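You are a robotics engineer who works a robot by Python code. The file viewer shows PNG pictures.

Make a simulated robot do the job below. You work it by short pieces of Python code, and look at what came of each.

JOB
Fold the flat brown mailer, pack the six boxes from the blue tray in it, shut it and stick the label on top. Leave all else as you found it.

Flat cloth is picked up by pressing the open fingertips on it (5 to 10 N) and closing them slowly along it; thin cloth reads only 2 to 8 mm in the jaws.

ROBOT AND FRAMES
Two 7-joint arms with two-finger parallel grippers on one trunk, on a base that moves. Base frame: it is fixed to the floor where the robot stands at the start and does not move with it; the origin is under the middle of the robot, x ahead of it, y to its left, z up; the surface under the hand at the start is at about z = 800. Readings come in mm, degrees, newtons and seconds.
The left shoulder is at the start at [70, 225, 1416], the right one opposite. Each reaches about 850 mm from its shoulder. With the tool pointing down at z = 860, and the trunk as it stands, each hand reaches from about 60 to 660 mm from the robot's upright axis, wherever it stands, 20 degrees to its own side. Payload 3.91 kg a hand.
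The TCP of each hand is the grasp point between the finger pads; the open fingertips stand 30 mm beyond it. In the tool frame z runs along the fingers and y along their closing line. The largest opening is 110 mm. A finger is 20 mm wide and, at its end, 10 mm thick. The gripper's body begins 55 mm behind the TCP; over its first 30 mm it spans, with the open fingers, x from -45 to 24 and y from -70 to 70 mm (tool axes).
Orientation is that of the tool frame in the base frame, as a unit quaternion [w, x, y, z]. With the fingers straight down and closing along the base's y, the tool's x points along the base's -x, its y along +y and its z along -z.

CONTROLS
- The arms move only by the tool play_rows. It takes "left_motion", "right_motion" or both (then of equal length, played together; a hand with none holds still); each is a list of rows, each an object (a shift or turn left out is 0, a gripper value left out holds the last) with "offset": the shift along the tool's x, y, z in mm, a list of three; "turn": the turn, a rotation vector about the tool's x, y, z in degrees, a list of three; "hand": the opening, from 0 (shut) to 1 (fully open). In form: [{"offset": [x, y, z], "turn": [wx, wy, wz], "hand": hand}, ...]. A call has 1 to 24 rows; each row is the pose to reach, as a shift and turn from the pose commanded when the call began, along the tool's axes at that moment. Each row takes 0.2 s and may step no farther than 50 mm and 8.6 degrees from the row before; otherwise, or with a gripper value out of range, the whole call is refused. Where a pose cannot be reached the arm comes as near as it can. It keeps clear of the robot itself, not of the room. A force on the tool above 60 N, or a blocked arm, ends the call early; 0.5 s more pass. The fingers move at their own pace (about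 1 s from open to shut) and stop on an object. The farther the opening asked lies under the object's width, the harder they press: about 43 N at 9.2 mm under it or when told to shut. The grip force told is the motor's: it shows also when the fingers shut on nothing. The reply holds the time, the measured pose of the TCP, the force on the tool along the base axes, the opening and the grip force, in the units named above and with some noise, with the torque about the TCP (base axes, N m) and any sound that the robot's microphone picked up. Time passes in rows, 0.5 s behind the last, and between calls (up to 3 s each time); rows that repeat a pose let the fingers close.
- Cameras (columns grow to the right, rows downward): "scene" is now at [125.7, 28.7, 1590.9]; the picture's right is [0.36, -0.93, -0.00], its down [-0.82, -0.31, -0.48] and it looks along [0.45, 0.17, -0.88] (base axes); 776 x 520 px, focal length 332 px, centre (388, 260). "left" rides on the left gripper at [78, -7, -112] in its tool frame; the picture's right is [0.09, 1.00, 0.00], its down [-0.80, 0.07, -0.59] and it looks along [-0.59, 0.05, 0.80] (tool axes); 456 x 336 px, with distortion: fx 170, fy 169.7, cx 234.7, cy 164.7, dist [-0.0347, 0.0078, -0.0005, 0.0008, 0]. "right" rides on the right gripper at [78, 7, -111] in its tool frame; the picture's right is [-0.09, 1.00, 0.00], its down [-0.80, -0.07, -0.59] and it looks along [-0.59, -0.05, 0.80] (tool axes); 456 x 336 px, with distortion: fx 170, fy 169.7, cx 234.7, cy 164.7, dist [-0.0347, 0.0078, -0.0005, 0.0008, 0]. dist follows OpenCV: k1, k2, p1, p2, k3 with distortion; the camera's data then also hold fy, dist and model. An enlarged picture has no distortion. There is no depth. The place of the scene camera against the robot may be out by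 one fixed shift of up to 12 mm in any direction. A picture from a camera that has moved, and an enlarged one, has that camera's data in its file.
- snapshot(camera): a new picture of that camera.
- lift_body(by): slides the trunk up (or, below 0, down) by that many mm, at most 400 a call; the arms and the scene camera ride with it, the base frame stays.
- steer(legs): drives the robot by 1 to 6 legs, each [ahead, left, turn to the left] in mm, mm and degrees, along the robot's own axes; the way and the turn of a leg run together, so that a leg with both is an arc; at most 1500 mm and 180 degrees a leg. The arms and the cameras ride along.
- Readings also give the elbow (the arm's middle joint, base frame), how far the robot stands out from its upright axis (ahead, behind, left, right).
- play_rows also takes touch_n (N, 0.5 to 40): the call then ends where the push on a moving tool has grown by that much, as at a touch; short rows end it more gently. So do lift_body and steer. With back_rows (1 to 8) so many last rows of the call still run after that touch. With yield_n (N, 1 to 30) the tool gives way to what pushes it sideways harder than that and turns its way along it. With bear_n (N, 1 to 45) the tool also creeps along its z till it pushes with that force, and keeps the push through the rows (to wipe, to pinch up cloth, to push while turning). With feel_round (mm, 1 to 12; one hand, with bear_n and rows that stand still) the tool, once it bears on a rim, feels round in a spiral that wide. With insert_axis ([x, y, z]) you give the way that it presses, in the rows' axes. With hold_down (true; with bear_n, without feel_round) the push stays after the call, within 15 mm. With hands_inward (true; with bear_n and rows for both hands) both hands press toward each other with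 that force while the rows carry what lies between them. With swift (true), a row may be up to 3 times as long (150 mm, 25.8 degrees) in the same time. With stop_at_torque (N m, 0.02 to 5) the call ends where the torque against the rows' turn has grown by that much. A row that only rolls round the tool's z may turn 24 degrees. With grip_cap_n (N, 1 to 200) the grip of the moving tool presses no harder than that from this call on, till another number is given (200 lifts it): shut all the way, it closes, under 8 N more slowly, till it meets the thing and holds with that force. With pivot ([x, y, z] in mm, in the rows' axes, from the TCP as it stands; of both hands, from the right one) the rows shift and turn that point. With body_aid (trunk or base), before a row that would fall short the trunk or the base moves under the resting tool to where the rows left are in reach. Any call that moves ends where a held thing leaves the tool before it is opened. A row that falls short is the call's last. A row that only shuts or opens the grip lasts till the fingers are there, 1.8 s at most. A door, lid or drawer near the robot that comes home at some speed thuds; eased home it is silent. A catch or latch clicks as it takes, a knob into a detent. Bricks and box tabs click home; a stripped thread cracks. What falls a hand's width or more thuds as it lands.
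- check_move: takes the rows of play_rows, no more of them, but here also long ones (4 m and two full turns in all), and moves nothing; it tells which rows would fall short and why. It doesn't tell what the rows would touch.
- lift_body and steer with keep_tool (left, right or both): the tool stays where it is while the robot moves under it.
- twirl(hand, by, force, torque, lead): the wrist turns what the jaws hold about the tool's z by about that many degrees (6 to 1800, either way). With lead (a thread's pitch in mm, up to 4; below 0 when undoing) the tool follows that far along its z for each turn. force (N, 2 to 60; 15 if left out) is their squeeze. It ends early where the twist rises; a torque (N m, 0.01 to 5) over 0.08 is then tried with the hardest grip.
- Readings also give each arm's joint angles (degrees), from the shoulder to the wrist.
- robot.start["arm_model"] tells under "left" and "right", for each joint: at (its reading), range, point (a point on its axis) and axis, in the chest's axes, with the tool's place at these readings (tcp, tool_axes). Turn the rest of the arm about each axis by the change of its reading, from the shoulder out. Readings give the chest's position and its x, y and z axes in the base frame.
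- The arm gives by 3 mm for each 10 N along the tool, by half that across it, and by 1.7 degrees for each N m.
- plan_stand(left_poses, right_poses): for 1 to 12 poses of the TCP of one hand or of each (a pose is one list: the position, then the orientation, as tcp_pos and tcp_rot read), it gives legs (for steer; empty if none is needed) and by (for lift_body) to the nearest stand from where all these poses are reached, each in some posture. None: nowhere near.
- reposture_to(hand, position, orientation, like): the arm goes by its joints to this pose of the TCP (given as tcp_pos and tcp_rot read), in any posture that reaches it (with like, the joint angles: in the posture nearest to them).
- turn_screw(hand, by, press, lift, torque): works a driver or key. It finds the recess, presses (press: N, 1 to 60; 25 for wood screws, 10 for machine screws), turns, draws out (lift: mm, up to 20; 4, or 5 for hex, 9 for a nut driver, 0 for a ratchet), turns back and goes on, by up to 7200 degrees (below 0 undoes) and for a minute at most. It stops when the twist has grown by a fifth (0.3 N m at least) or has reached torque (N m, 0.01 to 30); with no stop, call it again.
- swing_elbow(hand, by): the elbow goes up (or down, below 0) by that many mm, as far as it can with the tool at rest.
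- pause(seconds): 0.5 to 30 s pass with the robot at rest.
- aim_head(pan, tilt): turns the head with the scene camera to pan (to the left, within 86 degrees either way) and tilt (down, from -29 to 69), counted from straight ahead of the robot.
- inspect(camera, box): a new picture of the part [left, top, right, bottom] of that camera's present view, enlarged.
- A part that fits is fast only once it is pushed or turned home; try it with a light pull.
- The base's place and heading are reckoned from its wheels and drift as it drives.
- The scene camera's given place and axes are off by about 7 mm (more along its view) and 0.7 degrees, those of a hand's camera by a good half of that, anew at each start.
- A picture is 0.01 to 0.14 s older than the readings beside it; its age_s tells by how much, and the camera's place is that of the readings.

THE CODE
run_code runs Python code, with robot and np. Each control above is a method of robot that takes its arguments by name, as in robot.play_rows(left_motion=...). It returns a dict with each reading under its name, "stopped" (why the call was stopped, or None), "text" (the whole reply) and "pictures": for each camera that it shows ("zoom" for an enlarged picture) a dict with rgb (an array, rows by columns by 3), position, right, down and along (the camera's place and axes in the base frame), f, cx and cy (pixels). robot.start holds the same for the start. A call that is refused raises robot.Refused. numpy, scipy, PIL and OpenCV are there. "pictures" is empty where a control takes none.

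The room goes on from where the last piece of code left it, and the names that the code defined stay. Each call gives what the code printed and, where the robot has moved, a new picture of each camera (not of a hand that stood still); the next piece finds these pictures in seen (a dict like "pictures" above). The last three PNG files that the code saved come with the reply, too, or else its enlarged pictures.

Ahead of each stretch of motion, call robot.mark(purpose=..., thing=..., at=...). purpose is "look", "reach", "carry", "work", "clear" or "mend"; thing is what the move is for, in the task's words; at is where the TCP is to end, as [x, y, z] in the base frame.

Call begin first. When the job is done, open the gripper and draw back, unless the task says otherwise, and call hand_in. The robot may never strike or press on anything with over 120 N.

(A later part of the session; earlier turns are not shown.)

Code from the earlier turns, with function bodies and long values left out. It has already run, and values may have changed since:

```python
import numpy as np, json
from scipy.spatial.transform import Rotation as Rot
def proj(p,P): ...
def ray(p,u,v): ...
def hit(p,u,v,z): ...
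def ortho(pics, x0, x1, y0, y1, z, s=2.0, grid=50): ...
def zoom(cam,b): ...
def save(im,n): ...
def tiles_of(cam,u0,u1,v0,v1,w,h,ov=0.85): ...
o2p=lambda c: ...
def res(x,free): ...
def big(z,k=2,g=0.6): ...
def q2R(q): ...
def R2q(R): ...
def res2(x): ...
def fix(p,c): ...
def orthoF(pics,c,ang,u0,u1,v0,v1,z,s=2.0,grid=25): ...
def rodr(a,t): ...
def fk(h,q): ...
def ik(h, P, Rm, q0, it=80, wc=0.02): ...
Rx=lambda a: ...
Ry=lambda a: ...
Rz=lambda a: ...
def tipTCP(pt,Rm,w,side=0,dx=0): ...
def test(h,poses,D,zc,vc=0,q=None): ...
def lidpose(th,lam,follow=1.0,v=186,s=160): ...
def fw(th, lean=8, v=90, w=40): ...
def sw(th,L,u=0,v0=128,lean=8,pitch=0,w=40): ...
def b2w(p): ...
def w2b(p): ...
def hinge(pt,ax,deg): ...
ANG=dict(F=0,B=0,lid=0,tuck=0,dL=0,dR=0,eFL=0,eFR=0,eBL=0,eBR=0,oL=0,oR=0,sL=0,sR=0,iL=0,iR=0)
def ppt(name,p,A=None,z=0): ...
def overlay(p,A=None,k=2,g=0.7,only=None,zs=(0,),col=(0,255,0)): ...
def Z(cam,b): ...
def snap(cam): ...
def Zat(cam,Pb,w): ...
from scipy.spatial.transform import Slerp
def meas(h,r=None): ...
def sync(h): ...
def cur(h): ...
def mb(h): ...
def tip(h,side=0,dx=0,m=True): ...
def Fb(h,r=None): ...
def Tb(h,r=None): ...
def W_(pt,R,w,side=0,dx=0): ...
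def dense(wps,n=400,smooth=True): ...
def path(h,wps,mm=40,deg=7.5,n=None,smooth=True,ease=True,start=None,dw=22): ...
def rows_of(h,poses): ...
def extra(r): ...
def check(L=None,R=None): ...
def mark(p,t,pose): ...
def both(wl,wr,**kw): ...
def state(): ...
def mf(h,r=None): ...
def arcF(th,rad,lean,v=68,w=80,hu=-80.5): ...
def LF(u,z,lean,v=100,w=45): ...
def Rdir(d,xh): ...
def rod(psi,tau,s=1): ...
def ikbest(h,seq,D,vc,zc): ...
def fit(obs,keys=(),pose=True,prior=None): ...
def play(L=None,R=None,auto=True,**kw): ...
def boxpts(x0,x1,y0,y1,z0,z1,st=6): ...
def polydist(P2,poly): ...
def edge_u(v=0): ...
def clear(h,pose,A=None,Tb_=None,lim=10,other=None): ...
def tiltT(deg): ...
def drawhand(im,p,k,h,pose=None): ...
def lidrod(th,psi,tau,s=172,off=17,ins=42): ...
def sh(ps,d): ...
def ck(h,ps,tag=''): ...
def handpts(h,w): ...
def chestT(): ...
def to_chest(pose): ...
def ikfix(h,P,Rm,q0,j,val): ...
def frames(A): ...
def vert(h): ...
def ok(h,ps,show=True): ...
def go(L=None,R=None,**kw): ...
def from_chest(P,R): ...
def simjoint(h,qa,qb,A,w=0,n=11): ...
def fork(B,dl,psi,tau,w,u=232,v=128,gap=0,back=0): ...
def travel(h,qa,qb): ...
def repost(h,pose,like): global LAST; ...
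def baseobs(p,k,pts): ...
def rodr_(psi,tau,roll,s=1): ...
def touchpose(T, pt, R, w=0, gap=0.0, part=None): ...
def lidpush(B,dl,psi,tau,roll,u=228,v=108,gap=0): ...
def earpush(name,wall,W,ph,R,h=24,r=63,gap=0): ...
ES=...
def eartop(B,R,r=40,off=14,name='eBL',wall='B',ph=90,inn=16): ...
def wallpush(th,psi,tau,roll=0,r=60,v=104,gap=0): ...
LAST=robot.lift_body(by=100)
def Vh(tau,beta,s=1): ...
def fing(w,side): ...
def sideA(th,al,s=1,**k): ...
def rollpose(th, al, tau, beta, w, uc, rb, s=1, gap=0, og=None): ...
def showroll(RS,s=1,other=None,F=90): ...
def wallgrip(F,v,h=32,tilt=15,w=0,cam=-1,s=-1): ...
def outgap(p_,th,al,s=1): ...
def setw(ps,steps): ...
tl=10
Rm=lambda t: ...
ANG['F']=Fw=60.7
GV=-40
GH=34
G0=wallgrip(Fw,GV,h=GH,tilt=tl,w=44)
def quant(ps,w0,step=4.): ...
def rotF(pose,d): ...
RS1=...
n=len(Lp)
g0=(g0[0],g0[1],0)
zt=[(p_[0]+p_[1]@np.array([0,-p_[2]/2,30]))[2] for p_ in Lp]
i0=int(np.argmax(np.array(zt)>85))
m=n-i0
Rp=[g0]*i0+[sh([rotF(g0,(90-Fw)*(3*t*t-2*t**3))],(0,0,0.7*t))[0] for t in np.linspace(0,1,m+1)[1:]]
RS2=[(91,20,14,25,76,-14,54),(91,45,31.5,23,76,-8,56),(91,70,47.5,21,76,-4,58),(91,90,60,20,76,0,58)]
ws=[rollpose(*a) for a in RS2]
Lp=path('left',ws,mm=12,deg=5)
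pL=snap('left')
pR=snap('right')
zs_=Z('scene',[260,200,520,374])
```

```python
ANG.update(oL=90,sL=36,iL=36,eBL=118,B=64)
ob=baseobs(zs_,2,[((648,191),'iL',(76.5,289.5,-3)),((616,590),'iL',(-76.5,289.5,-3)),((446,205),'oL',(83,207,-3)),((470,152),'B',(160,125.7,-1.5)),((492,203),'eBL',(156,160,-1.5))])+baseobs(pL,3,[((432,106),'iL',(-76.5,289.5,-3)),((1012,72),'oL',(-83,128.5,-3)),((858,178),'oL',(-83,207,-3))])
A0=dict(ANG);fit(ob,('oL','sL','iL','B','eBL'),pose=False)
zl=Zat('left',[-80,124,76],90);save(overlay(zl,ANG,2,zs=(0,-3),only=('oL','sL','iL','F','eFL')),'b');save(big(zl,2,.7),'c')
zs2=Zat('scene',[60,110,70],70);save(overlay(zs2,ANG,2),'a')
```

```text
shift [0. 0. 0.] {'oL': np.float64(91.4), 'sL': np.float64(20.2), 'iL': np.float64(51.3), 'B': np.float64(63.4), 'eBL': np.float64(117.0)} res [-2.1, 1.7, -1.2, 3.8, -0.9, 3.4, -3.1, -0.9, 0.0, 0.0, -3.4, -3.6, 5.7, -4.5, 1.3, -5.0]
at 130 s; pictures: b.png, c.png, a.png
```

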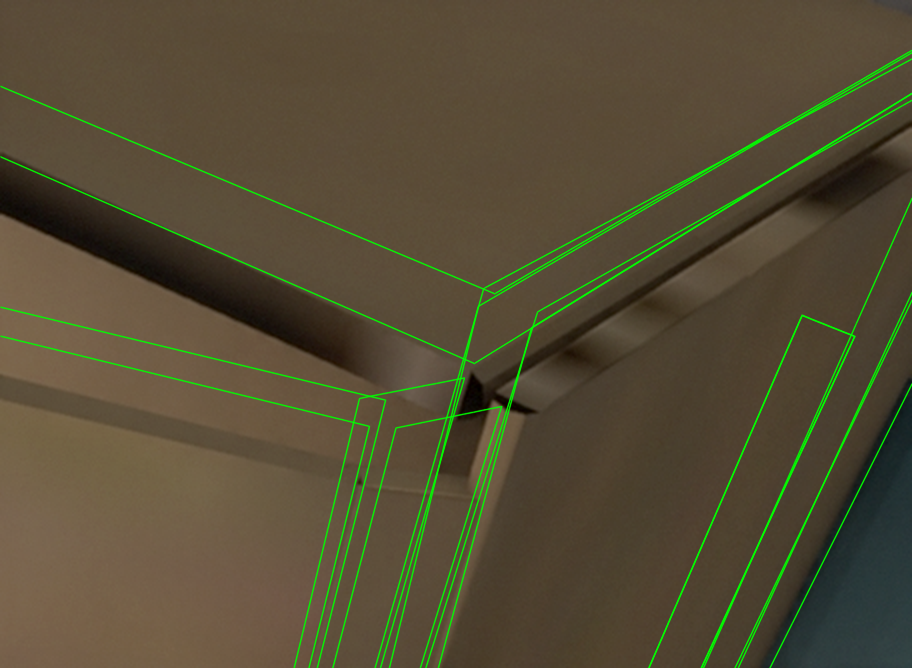

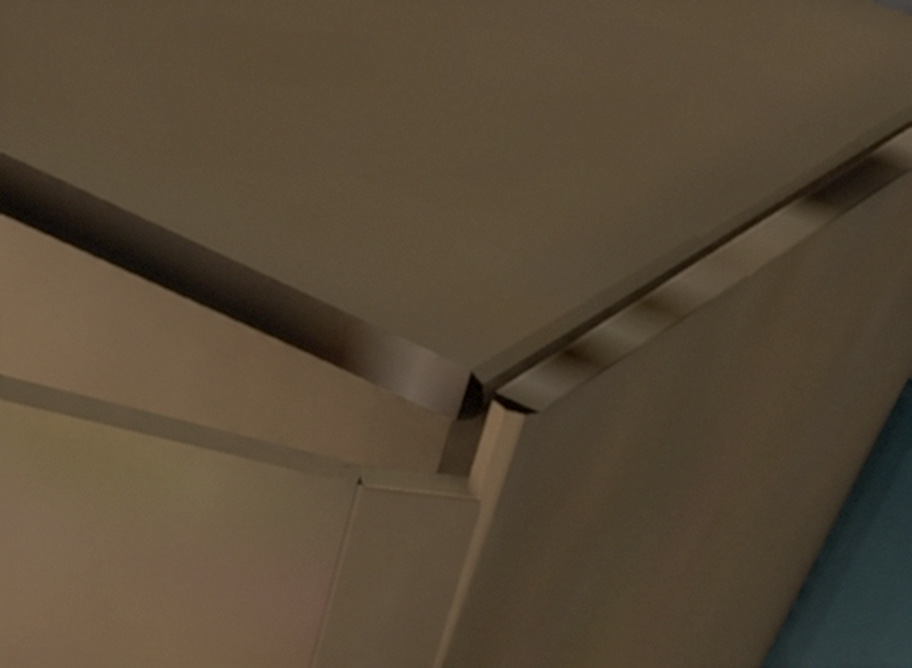

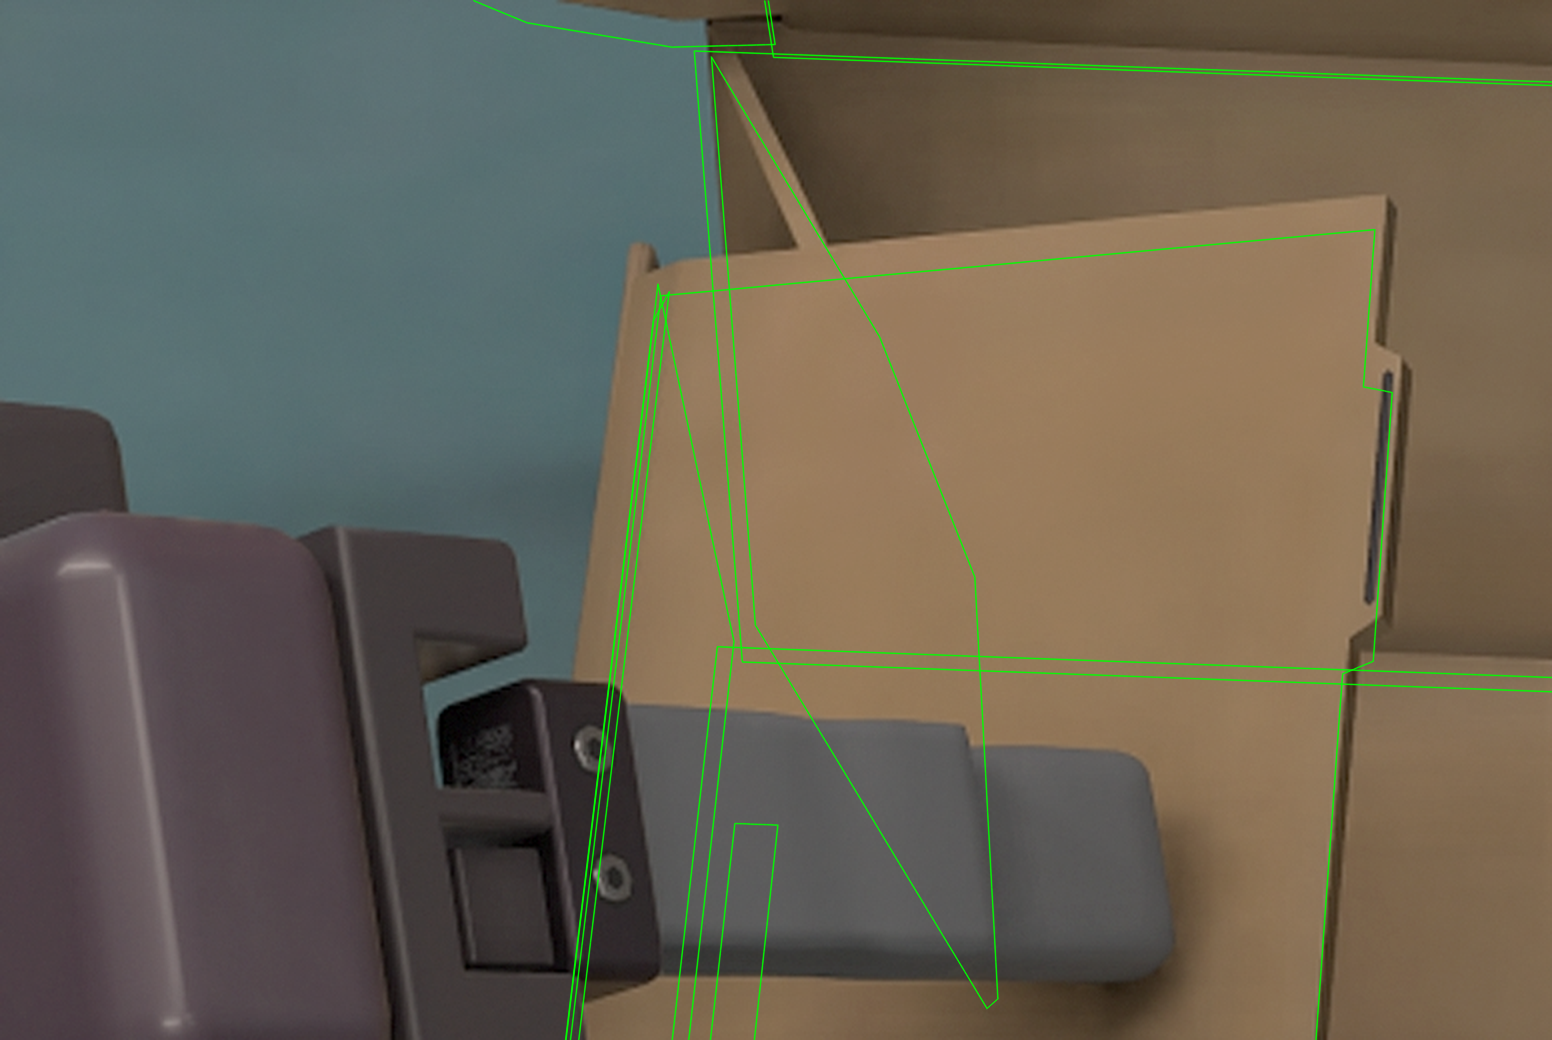

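```python
ANG.update(oL=90,sL=62,iL=10)
ob=baseobs(zs2,2,[((1388,196),'iL',(76.5,289.5,-3)),((632,243),'oL',(83,207,-3)),((712,22),'B',(160,125.7,-1.5)),((812,245),'eBL',(156,160,-1.5))])+baseobs(zs_,2,[((616,590),'iL',(-76.5,289.5,-3)),((1546,728),'iR',(-76.5,-289.5,0)),((1498,362),'iR',(76.5,-289.5,0))])+baseobs(pL,3,[((432,106),'iL',(-76.5,289.5,-3))])+baseobs(zl,2,[((537,410),'oL',(-83,207,-3))])
fit(ob,('oL','sL','B','eBL'),pose=True)
save(overlay(zs_,ANG,2),'a')
def backpush(B,psi=-18,tau=18,h=58,r=11,gap=0,ph=0):
    return earpush('eBR','B',B,ph,rodr_(psi,tau,0,-1),h=h,r=r,gap=gap)
Lnow=cur('left')
for B in(62,70,80,89):
    p_=backpush(B);print(B,(p_[0]+p_[1][:,2]*30).round(),clear('right',p_,dict(ANG,B=B),lim=12),'| L:',clear('left',Lnow,dict(ANG,B=B),lim=15))
for a in[(91,110,70,20,74,0,58),(91,135,86,18,56,0,56),(90,180,90,15,9,0,48),(91,110,70,26,74,-6,58),(91,135,86,26,56,-6,56),(90,180,90,26,9,-6,48)]:
    p_=rollpose(*a,og=1);print(a,[x for x in clear('left',p_,sideA(a[0],a[1],B=89,eBL=90),lim=25).split() if any(k in x for k in('lid','dL','tuck'))])
```

```text
shift [ 3.3 -0.7 -0.6] {'oL': np.float64(89.9), 'sL': np.float64(62.4), 'B': np.float64(66.3), 'eBL': np.float64(115.0)} res [0.5, -0.3, -0.5, 0.0, 0.0, 0.6, -0.1, -0.4, 0.2, 1.0, 0.0, 0.5, 0.1, -0.8, -0.8, -0.2, 0.3, 1.2]
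62 [ 122. -137.   43.] f+/B:11 f+/eBR:-0 f-/eBR:5 | L: f+/eFL:2 f+/oL:0 f-/iL:1
70 [ 115. -137.   48.] f+/B:11 f+/eBR:-0 f-/eBR:4 | L: f+/eFL:2 f+/oL:0 f-/iL:1
80 [ 105. -137.   53.] f+/B:11 f+/eBR:0 f-/eBR:3 | L: f+/eFL:2 f+/oL:0 f-/iL:1
89 [  95. -137.   56.] f+/B:11 f+/eBR:0 f-/eBR:1 | L: f+/eFL:2 f+/oL:0 f-/iL:1
(91, 110, 70, 20, 74, 0, 58) []
(91, 135, 86, 18, 56, 0, 56) []
(90, 180, 90, 15, 9, 0, 48) []
(91, 110, 70, 26, 74, -6, 58) []
(91, 135, 86, 26, 56, -6, 56) []
(90, 180, 90, 26, 9, -6, 48) []
at 130 s; pictures: a.png
```

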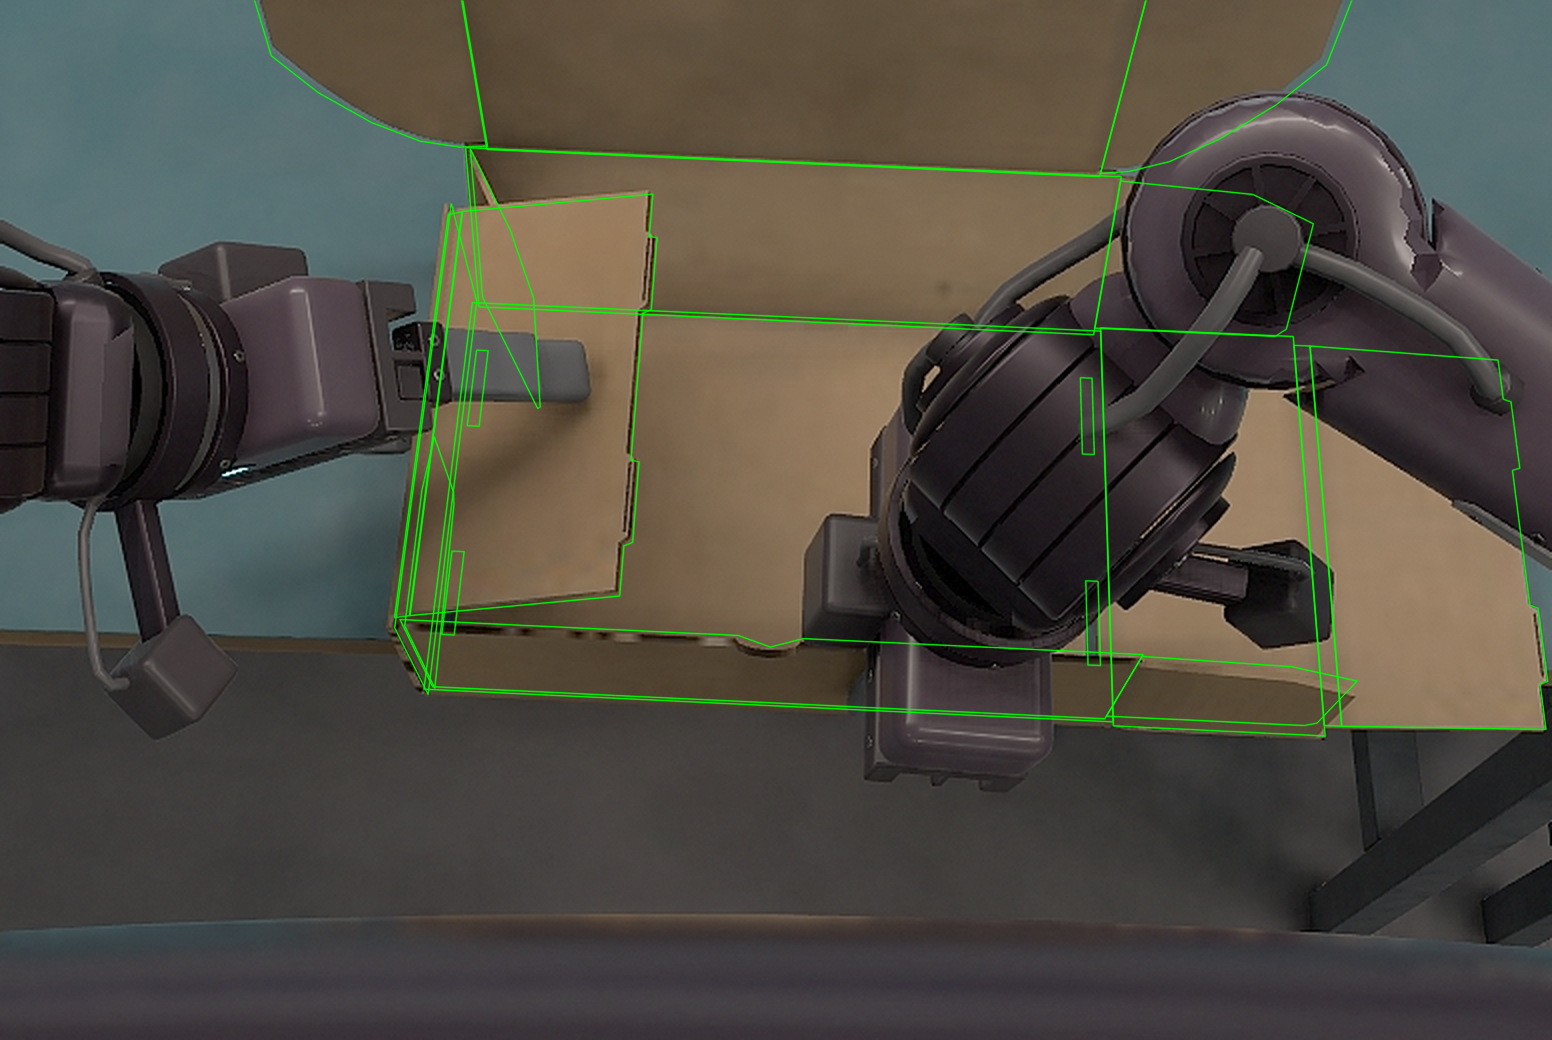

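```python
sync('right');c0=cur('right');RB=rodr_(-18,18,0,-1)
Rm=lambda t:Slerp([0,1],Rot.from_matrix([c0[1],RB]))(t).as_matrix()
up=(c0[0]-c0[1][:,2]*52,c0[1],24)
wps=[up,W_((-62,-105,112),Rm(.16),24),W_((20,-215,108),Rm(.55),0),W_((115,-238,66),Rm(.92),0),W_((152,-205,46),RB,0),backpush(66,gap=10)]
Rp=[(c0[0],c0[1],24)]+setw(path('right',wps,mm=42,deg=8,start=(c0[0],c0[1],24),dw=500),{0:24,6:0})
print(len(Rp),ok('right',Rp),ok('right',Rp[::2]+[backpush(B) for B in(70,80,89)]))
for p_ in Rp:print((p_[0]+p_[1][:,2]*30).round(0),round(p_[2]),clear('right',p_,ANG,lim=20))
```

```text
CHECK right 18 right hand would fall short: row 14, 15, 16, 17, 18 (row 14: the arm is stretched; short by 9.0 mm and 3.0 degrees; the last pose is in reach with the trunk moved by -150.0 mm; with body_aid the robot looks for a place from which the rows are in reach)
   CHECK right 12 right hand would fall short: row 8, 9, 10 (row 8: the arm is stretched; short by 40.0 mm and 9.0 degrees; another posture of the arm reaches the last pose; with body_aid the robot looks for a place from which the rows are in reach)
18 False False
[-83. -41.  32.] 24 f+/F:12 f-/F:9
[-83. -42.  52.] 24 f+/F:12 f-/F:9
[-83. -53.  88.] 24 f+/F:15 f-/F:12
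[-74. -80. 106.] 24 
[ -60. -110.  112.] 24 
[ -46. -136.  112.] 24 
[ -30. -163.  112.] 24 
[ -12. -187.  111.] 0 
[   7. -207.  109.] 0 
[  26. -218.  107.] 0 
[  45. -226.  101.] 0 
[  66. -232.   91.] 0 
[  88. -237.   80.] 0 
[ 109. -238.   69.] 0 
[ 139. -226.   54.] 0 
[ 151. -191.   44.] 0 
[ 138. -154.   42.] 0 f+/eBR:19 body/table:18
[ 128. -137.   41.] 0 f+/B:15 f+/eBR:10 f-/eBR:15 body/table:17
at 130 s; pictures: scene
```

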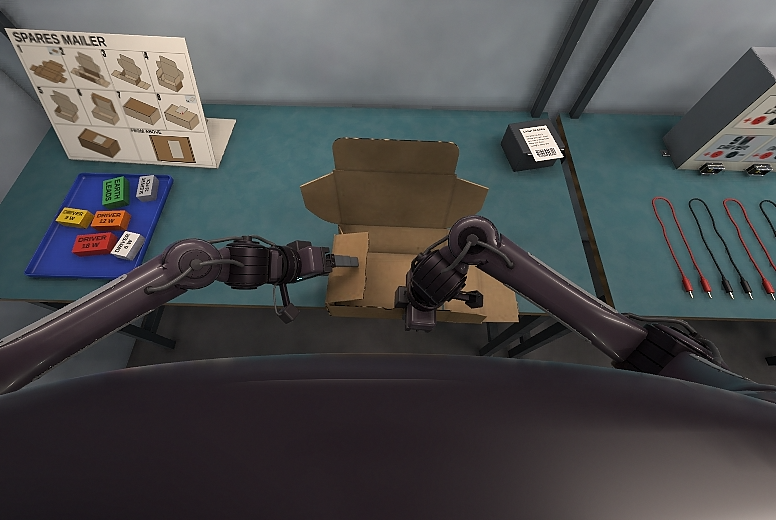

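```python
print(ES)
qR=np.array(LAST['right_joint angles'])
def mkR(psi,tau,r=11,h=58,gap=10):
    RB=rodr_(psi,tau,0,-1);Rm=lambda t:Slerp([0,1],Rot.from_matrix([c0[1],RB]))(t).as_matrix()
    e=backpush(66,psi,tau,h=h,r=r,gap=gap);et=e[0]+RB[:,2]*30
    wps=[up,W_((-62,-105,112),Rm(.16),24),W_((20,-212,108),Rm(.55),0),W_((108,-230,80),Rm(.85),0),W_((et[0]+8,-200,et[2]+16),Rm(.97),0),e]
    return [(c0[0],c0[1],24)]+setw(path('right',wps,mm=42,deg=8,start=(c0[0],c0[1],24),dw=500),{0:24,6:0})
for psi,tau in[(-10,30),(-4,30),(0,25),(0,35),(4,30)]:
    Rp=mkR(psi,tau)
    print(psi,tau,ok('right',Rp),[clear('right',backpush(B,psi,tau),dict(ANG,B=B),lim=8) for B in(66,80,89)])
```

```text
[(69, -2, -2, 30, 8), (76, 20, -2, 30, 0), (78, 45, 0, 30, 0), (75, 70, 3, 30, 0), (70, 95, 8, 30, 0), (66, 120, 14, 30, 0), (63, 145, 18, 30, 0), (61, 165, 20, 30, 0), (59, 178, 20, 30, 0)]
-10 30 True ['f+/B:8 f+/eBR:-1 f-/eBR:2 body/dR:1', 'f+/B:8 f+/eBR:0 f-/eBR:2 body/dR:1', 'f+/B:8 f+/eBR:-0 f-/eBR:1']
-4 30 True ['f+/B:7 f+/eBR:-1 f-/eBR:-1 body/dR:1', 'f+/B:7 f+/eBR:-1 f-/eBR:1 body/dR:1', 'f+/B:7 f+/eBR:-0 f-/eBR:0']
0 25 True ['f+/B:7 f+/eBR:-1 f-/eBR:-1 body/dR:7', 'f+/B:7 f+/eBR:-1 f-/eBR:-1 body/dR:6', 'f+/B:7 f+/eBR:-0 f-/eBR:-0 body/dR:6']
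0 35 True ['f+/B:5 f+/eBR:-1 f-/eBR:-1 body/dR:-1', 'f+/B:5 f+/eBR:-1 f-/eBR:-1 body/dR:-1', 'f+/B:5 f+/eBR:-0 f-/eBR:-0 body/dR:4']
4 30 True ['f+/B:5 f+/eBR:-1 f-/eBR:-1 body/dR:1', 'f+/B:5 f+/eBR:-1 f-/eBR:-1 body/dR:-0', 'f+/B:5 f+/eBR:-1 f-/eBR:-1 body/dR:1']
at 130 s; pictures: scene
```

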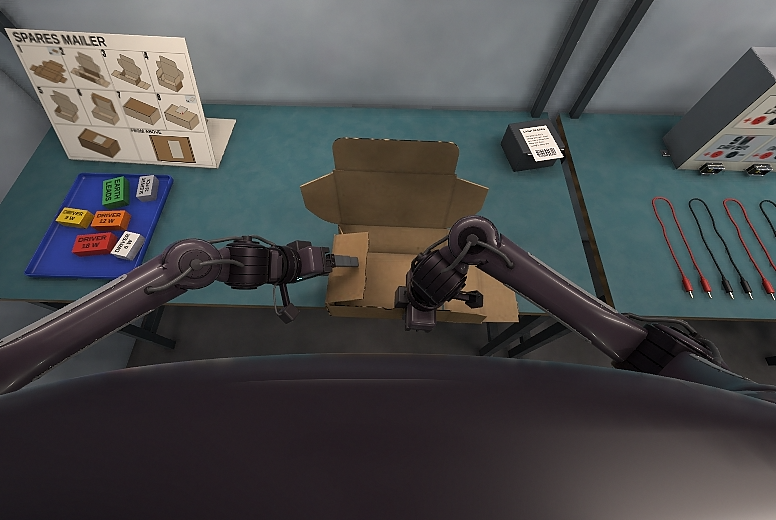

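```python
BP=dict(psi=-11,tau=25,r=21,h=56)
Rp=mkR(-11,25,r=21,h=56,gap=9)
print([clear('right',backpush(B,**BP),dict(ANG,B=B),lim=12) for B in(66,80,89)])
print([clear('right',p_,ANG,lim=12) for p_ in Rp])
mark('reach','back wall of the mailer',Rp[-1])
go(None,Rp,auto=False)
sync('right')
pL=snap('left');save(overlay(pL,ANG,3),'b')
pR=snap('right');save(overlay(pR,ANG,3),'c')
zs_=Z('scene',[260,200,520,374]);save(overlay(zs_,ANG,2),'a')
```

```text
['f+/eBR:-1 f-/eBR:4', 'f+/eBR:0 f-/eBR:2', 'f+/eBR:0 f-/eBR:1']
['f+/F:12 f-/F:9', 'f-/F:9', '', '', '', '', '', '', '', '', '', '', '', '', '', 'f+/eBR:11', 'f+/eBR:7']
  >> right joints allow a turn about the tool's z of: [70.0, -340.0]
left tcp [ -8.8 119.  100.9] tip [  2.  102.1  78.7] dev [-0.4 -0.2 -0.4] [0.2 0.1 0.3] w 76.6 g 0.4 F [-0.8 -0.1  3.3] T [-0.13  0.    0.01] q [9, 55, -44, 111, -34, -16, 106]
right tcp [ 128.9 -172.3   53.5] tip [ 123.5 -145.6   40.8] dev [-2.4  1.1  0.9] [0.  0.2 0.4] w 0.0 g 29.8 F [-0.5  0.  -0.7] T [ 0.02 -0.02  0.03] q [58, 22, -112, 24, -25, 80, 114]
  chest [-406.7  -10.7  543. ] t 135.1
at 135 s; pictures: scene, right, b.png, c.png, a.png
```

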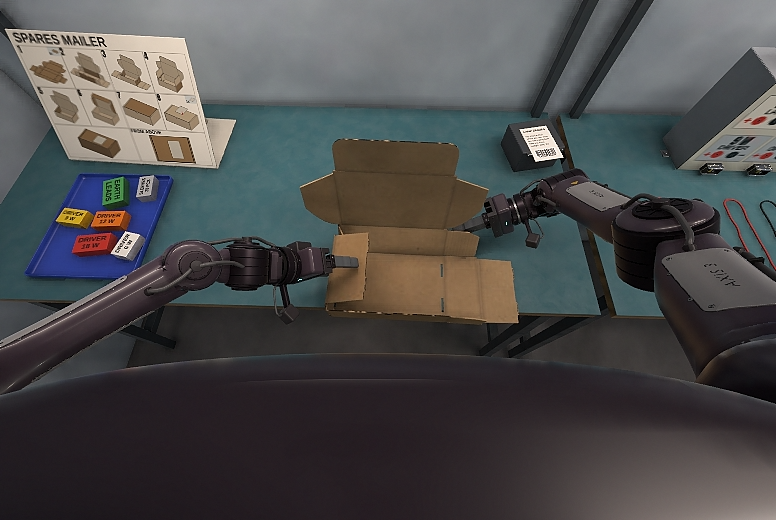

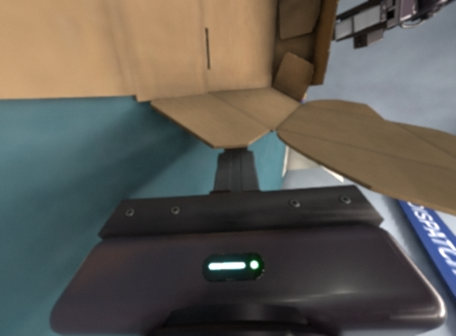

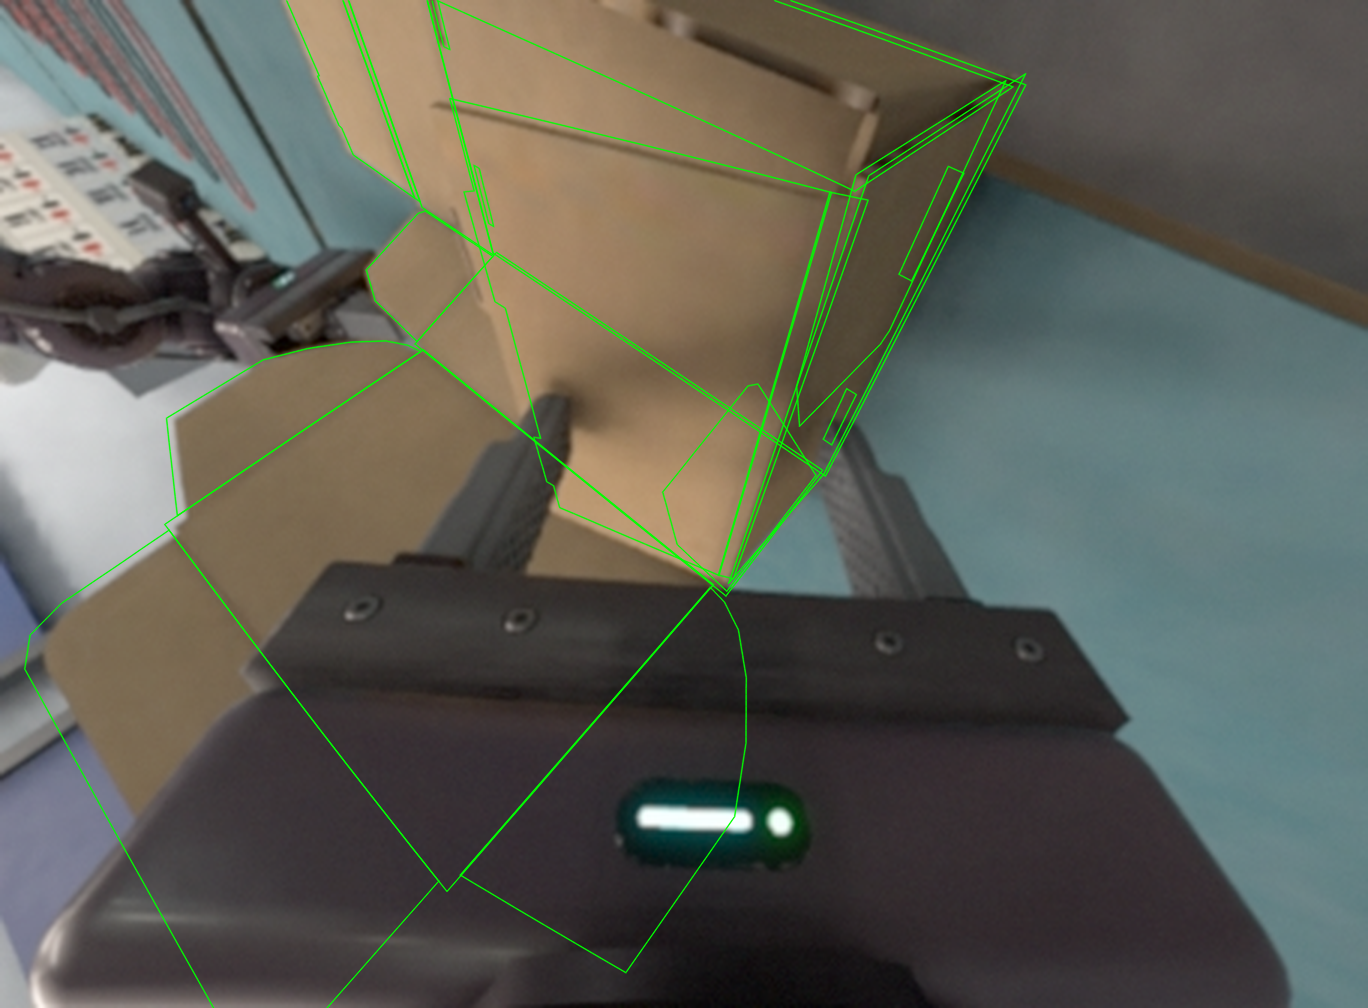

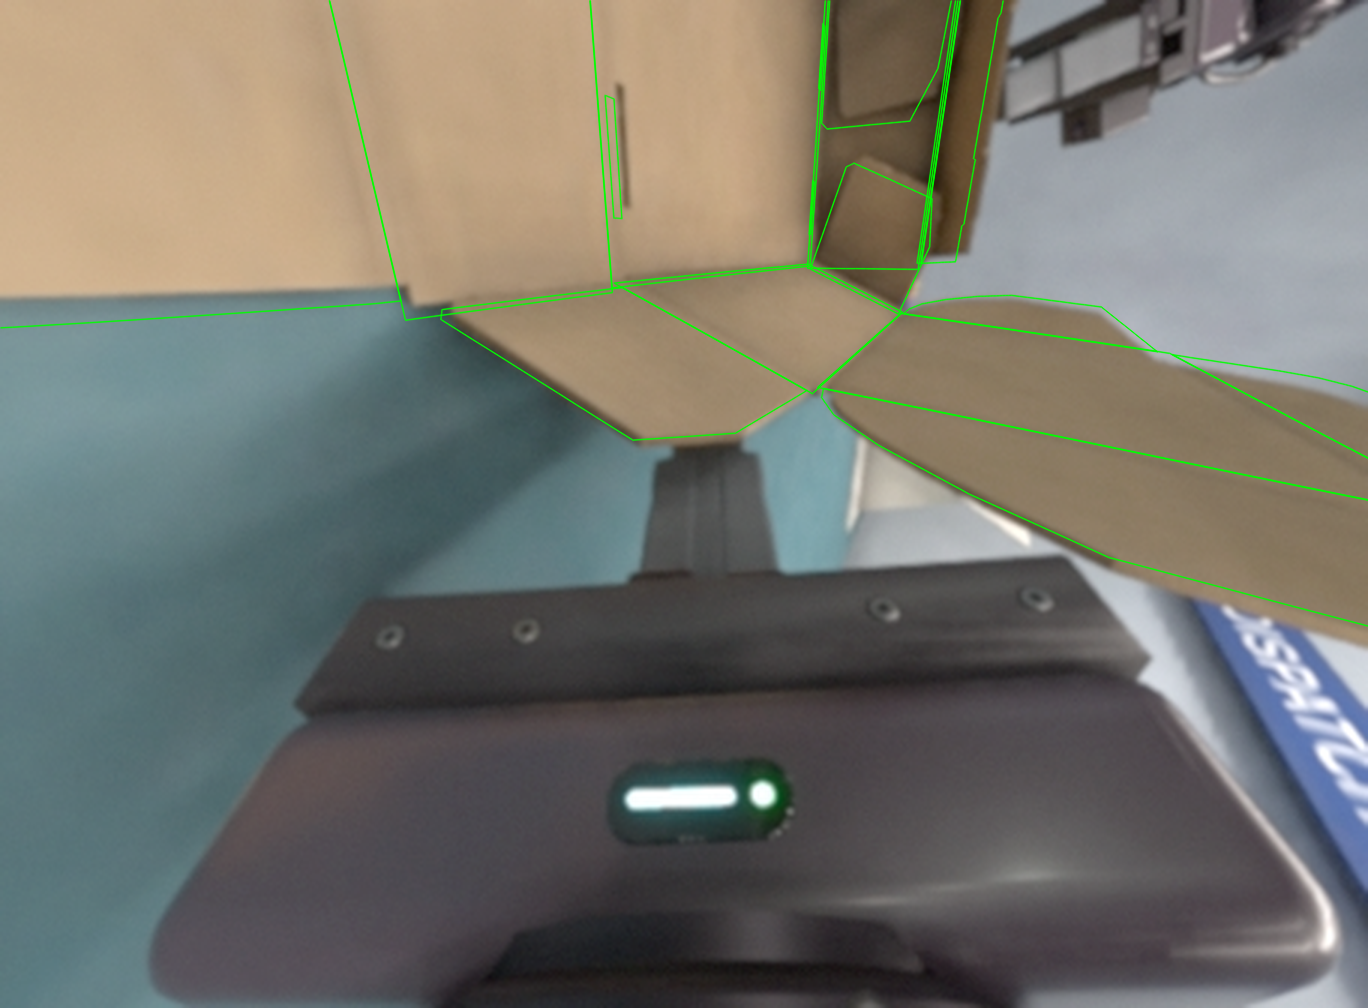

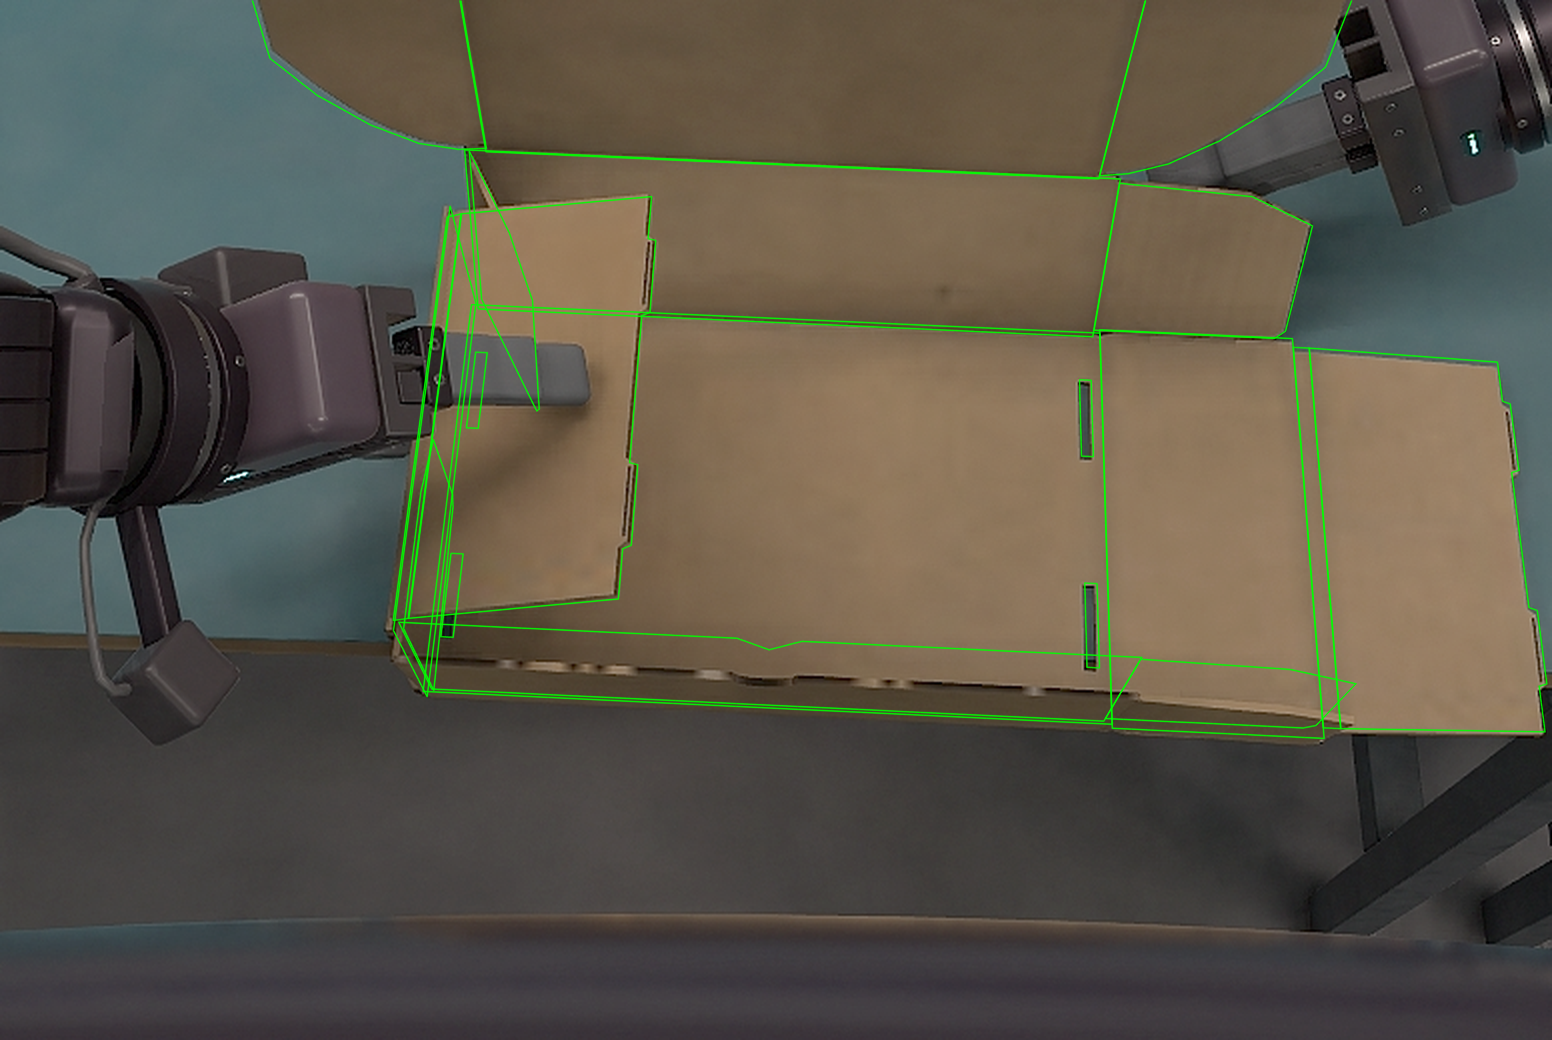

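```python
ANG['F']=81
Rp=path('right',[backpush(B,**BP) for B in(66,74,82,90)],mm=8,deg=6)
mark('work','back wall of the mailer',Rp[-1])
go(None,Rp,auto=False)
ANG.update(B=88,eBL=92)
pL=snap('left');save(overlay(pL,ANG,3),'b')
zr=Zat('right',[10,120,45],170);save(overlay(zr,ANG,2),'c')
zs_=Z('scene',[260,200,520,374]);save(overlay(zs_,ANG,2),'a')
```

```text
>> right joints allow a turn about the tool's z of: [90.0, -360.0]
left tcp [ -9.6 119.4 100.4] tip [  1.2 102.4  78.2] dev [-1.3  0.1 -0.9] [0.2 0.1 0.1] w 76.4 g 0.8 F [-1.5 -0.   1.9] T [-0.08 -0.01 -0.06] q [9, 55, -44, 111, -34, -16, 105]
right tcp [ 100.8 -172.7   66.6] tip [  95.6 -146.    53.9] dev [ 2.   0.7 -0.6] [ 0.  -0.2  0.1] w 0.0 g 29.5 F [-0.3 -0.8 -0.2] T [0.   0.   0.01] q [59, 34, -106, 44, -32, 68, 108]
  chest [-407.   -10.8  543. ] t 137.1
at 137 s; pictures: scene, right, b.png, c.png, a.png
```

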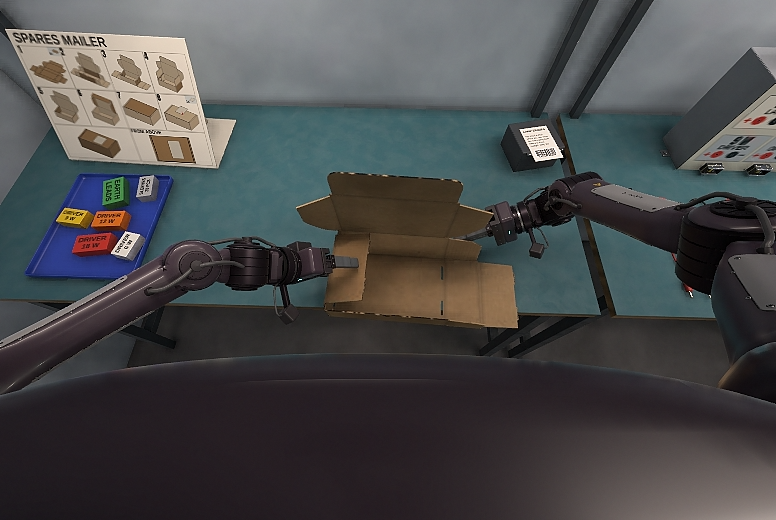

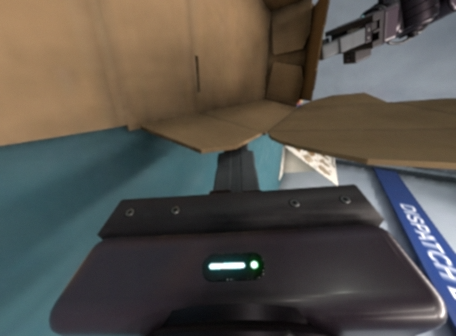

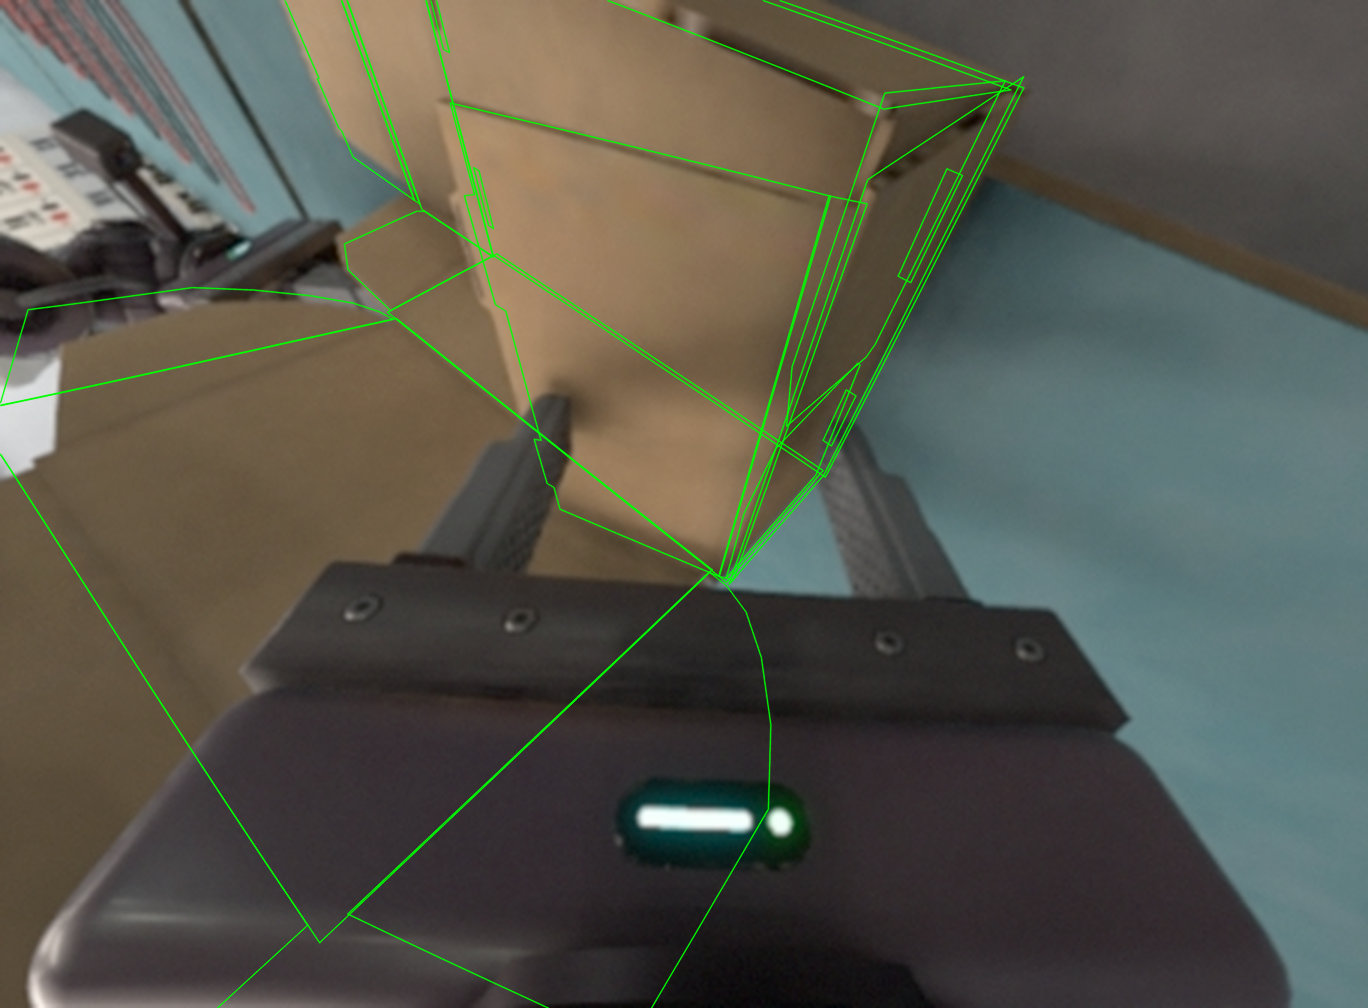

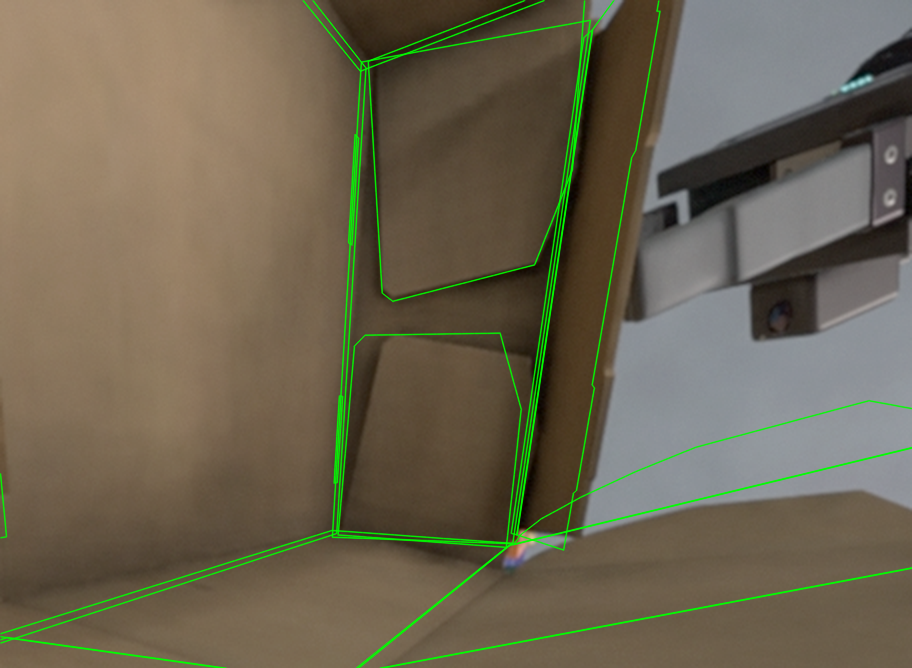

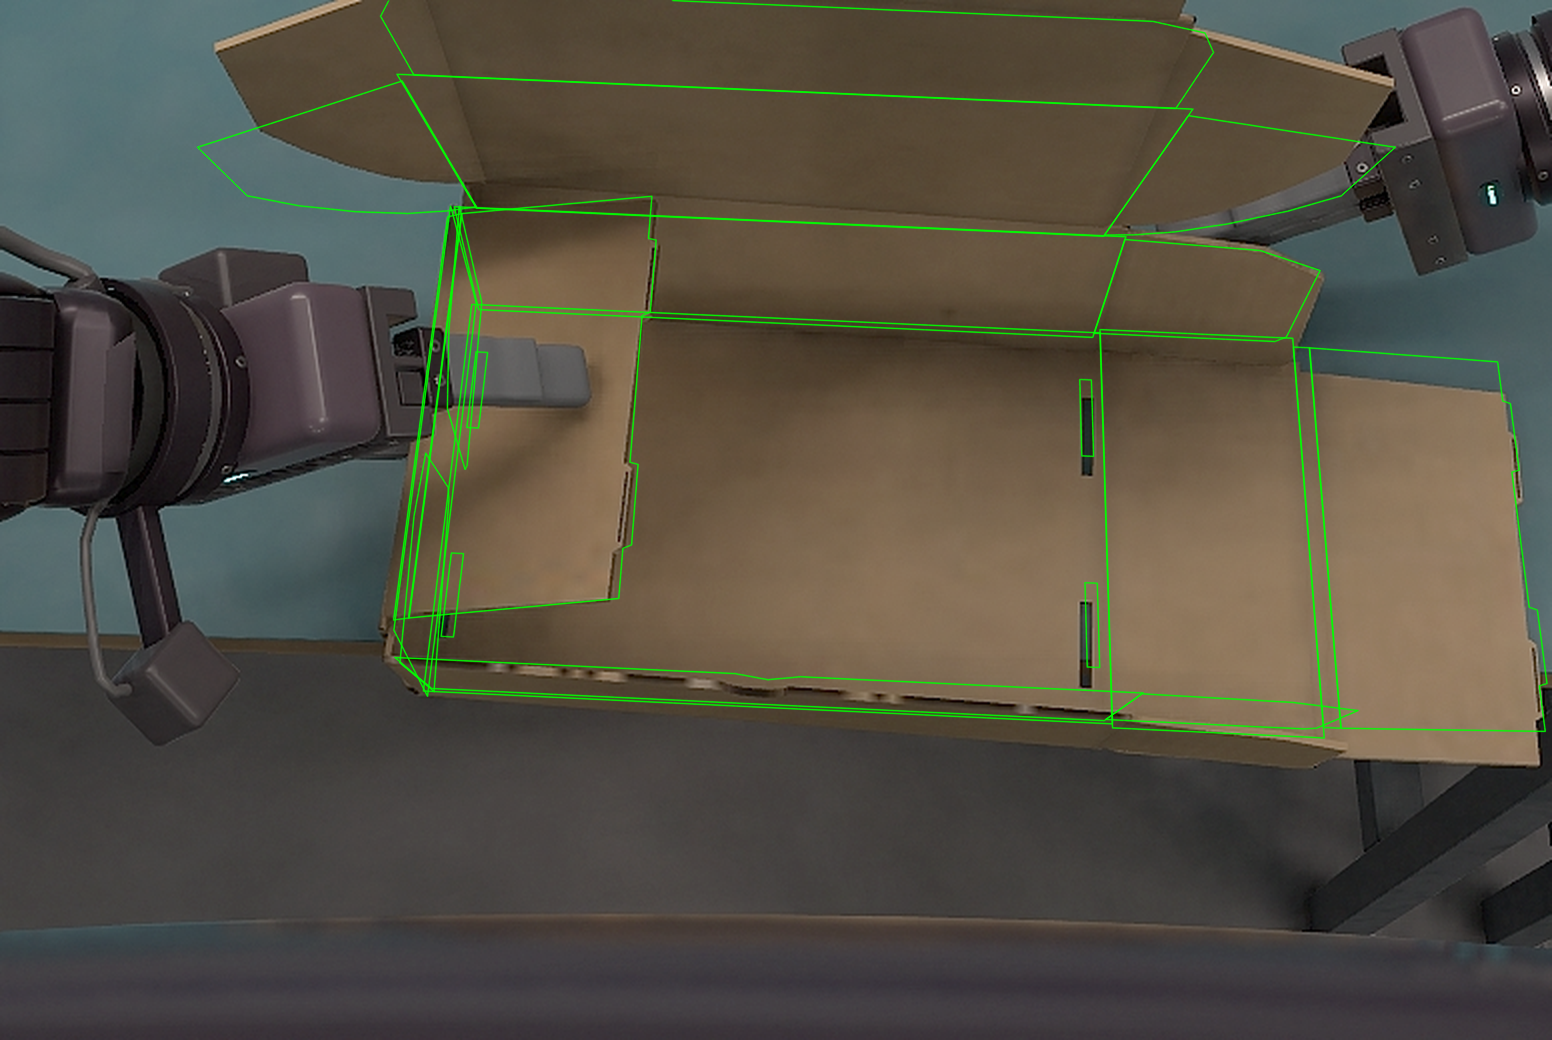

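```python
ob=baseobs(zs_,2,[((1087,398),'base',(60,-122)),((1087,474),'base',(26.5,-122)),((1085,602),'base',(-26.5,-122)),((1085,686),'base',(-60,-122)),((1502,394),'iR',(76.5,-289.5,0)),((1538,765),'iR',(-76.5,-289.5,0)),((610,597),'iL',(-76.5,289.5,-3)),((484,182),'lid',(160,117.5,0)),((1110,228),'lid',(160,-117.5,0)),((216,48),'dL',(289,186.3,0)),((1393,82),'dR',(289,-186.3,0)),((752,690),'F',(-149,0,-1.5)),((384,656),'F',(-160,125.7,-1.5))])+baseobs(zr,2,[((384,342),'eBL',(85,202.7,0)),((532,356),'eBL',(142,202.7,0))])
fit(ob,('sL','B','lid','F','eBL'),pose=True)
save(overlay(zs_,ANG,2),'a');save(overlay(zr,ANG,2),'c')
state()
```

```text
shift [-3.9  1.3 -1.8] {'sL': np.float64(63.2), 'B': np.float64(79.6), 'lid': np.float64(17.0), 'F': np.float64(82.2), 'eBL': np.float64(89.0)} res [0.1, -0.3, -0.1, 0.1, 0.3, -0.0, 0.1, 0.3, 0.8, -1.1, 0.4, 0.2, -1.6, 1.8, 0.2, 0.8, -1.0, 0.5, -0.7, -0.2, 0.7, 0.0, 1.1, 0.1, -0.4, -0.0, 0.4, -0.9, -2.6, 2.6]
left tcp [ -9.5 117.9 100.4] tip [  1.8 101.2  78.2] dev [-1.3  0.1 -0.9] [0.2 0.1 0.1] w 76.4 g 0.8 F [-1.5 -0.1  1.9] T [-0.08 -0.02 -0.06] q [9, 55, -44, 111, -34, -16, 105]
right tcp [ 110.2 -170.6   66.6] tip [ 104.2 -144.1   53.9] dev [ 2.   0.7 -0.6] [ 0.  -0.2  0.1] w 0.0 g 29.5 F [-0.2 -0.8 -0.2] T [0.   0.   0.01] q [59, 34, -106, 44, -32, 68, 108]
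  chest [-402.6  -25.   543. ] t 137.1
at 137 s; pictures: a.png, c.png
```

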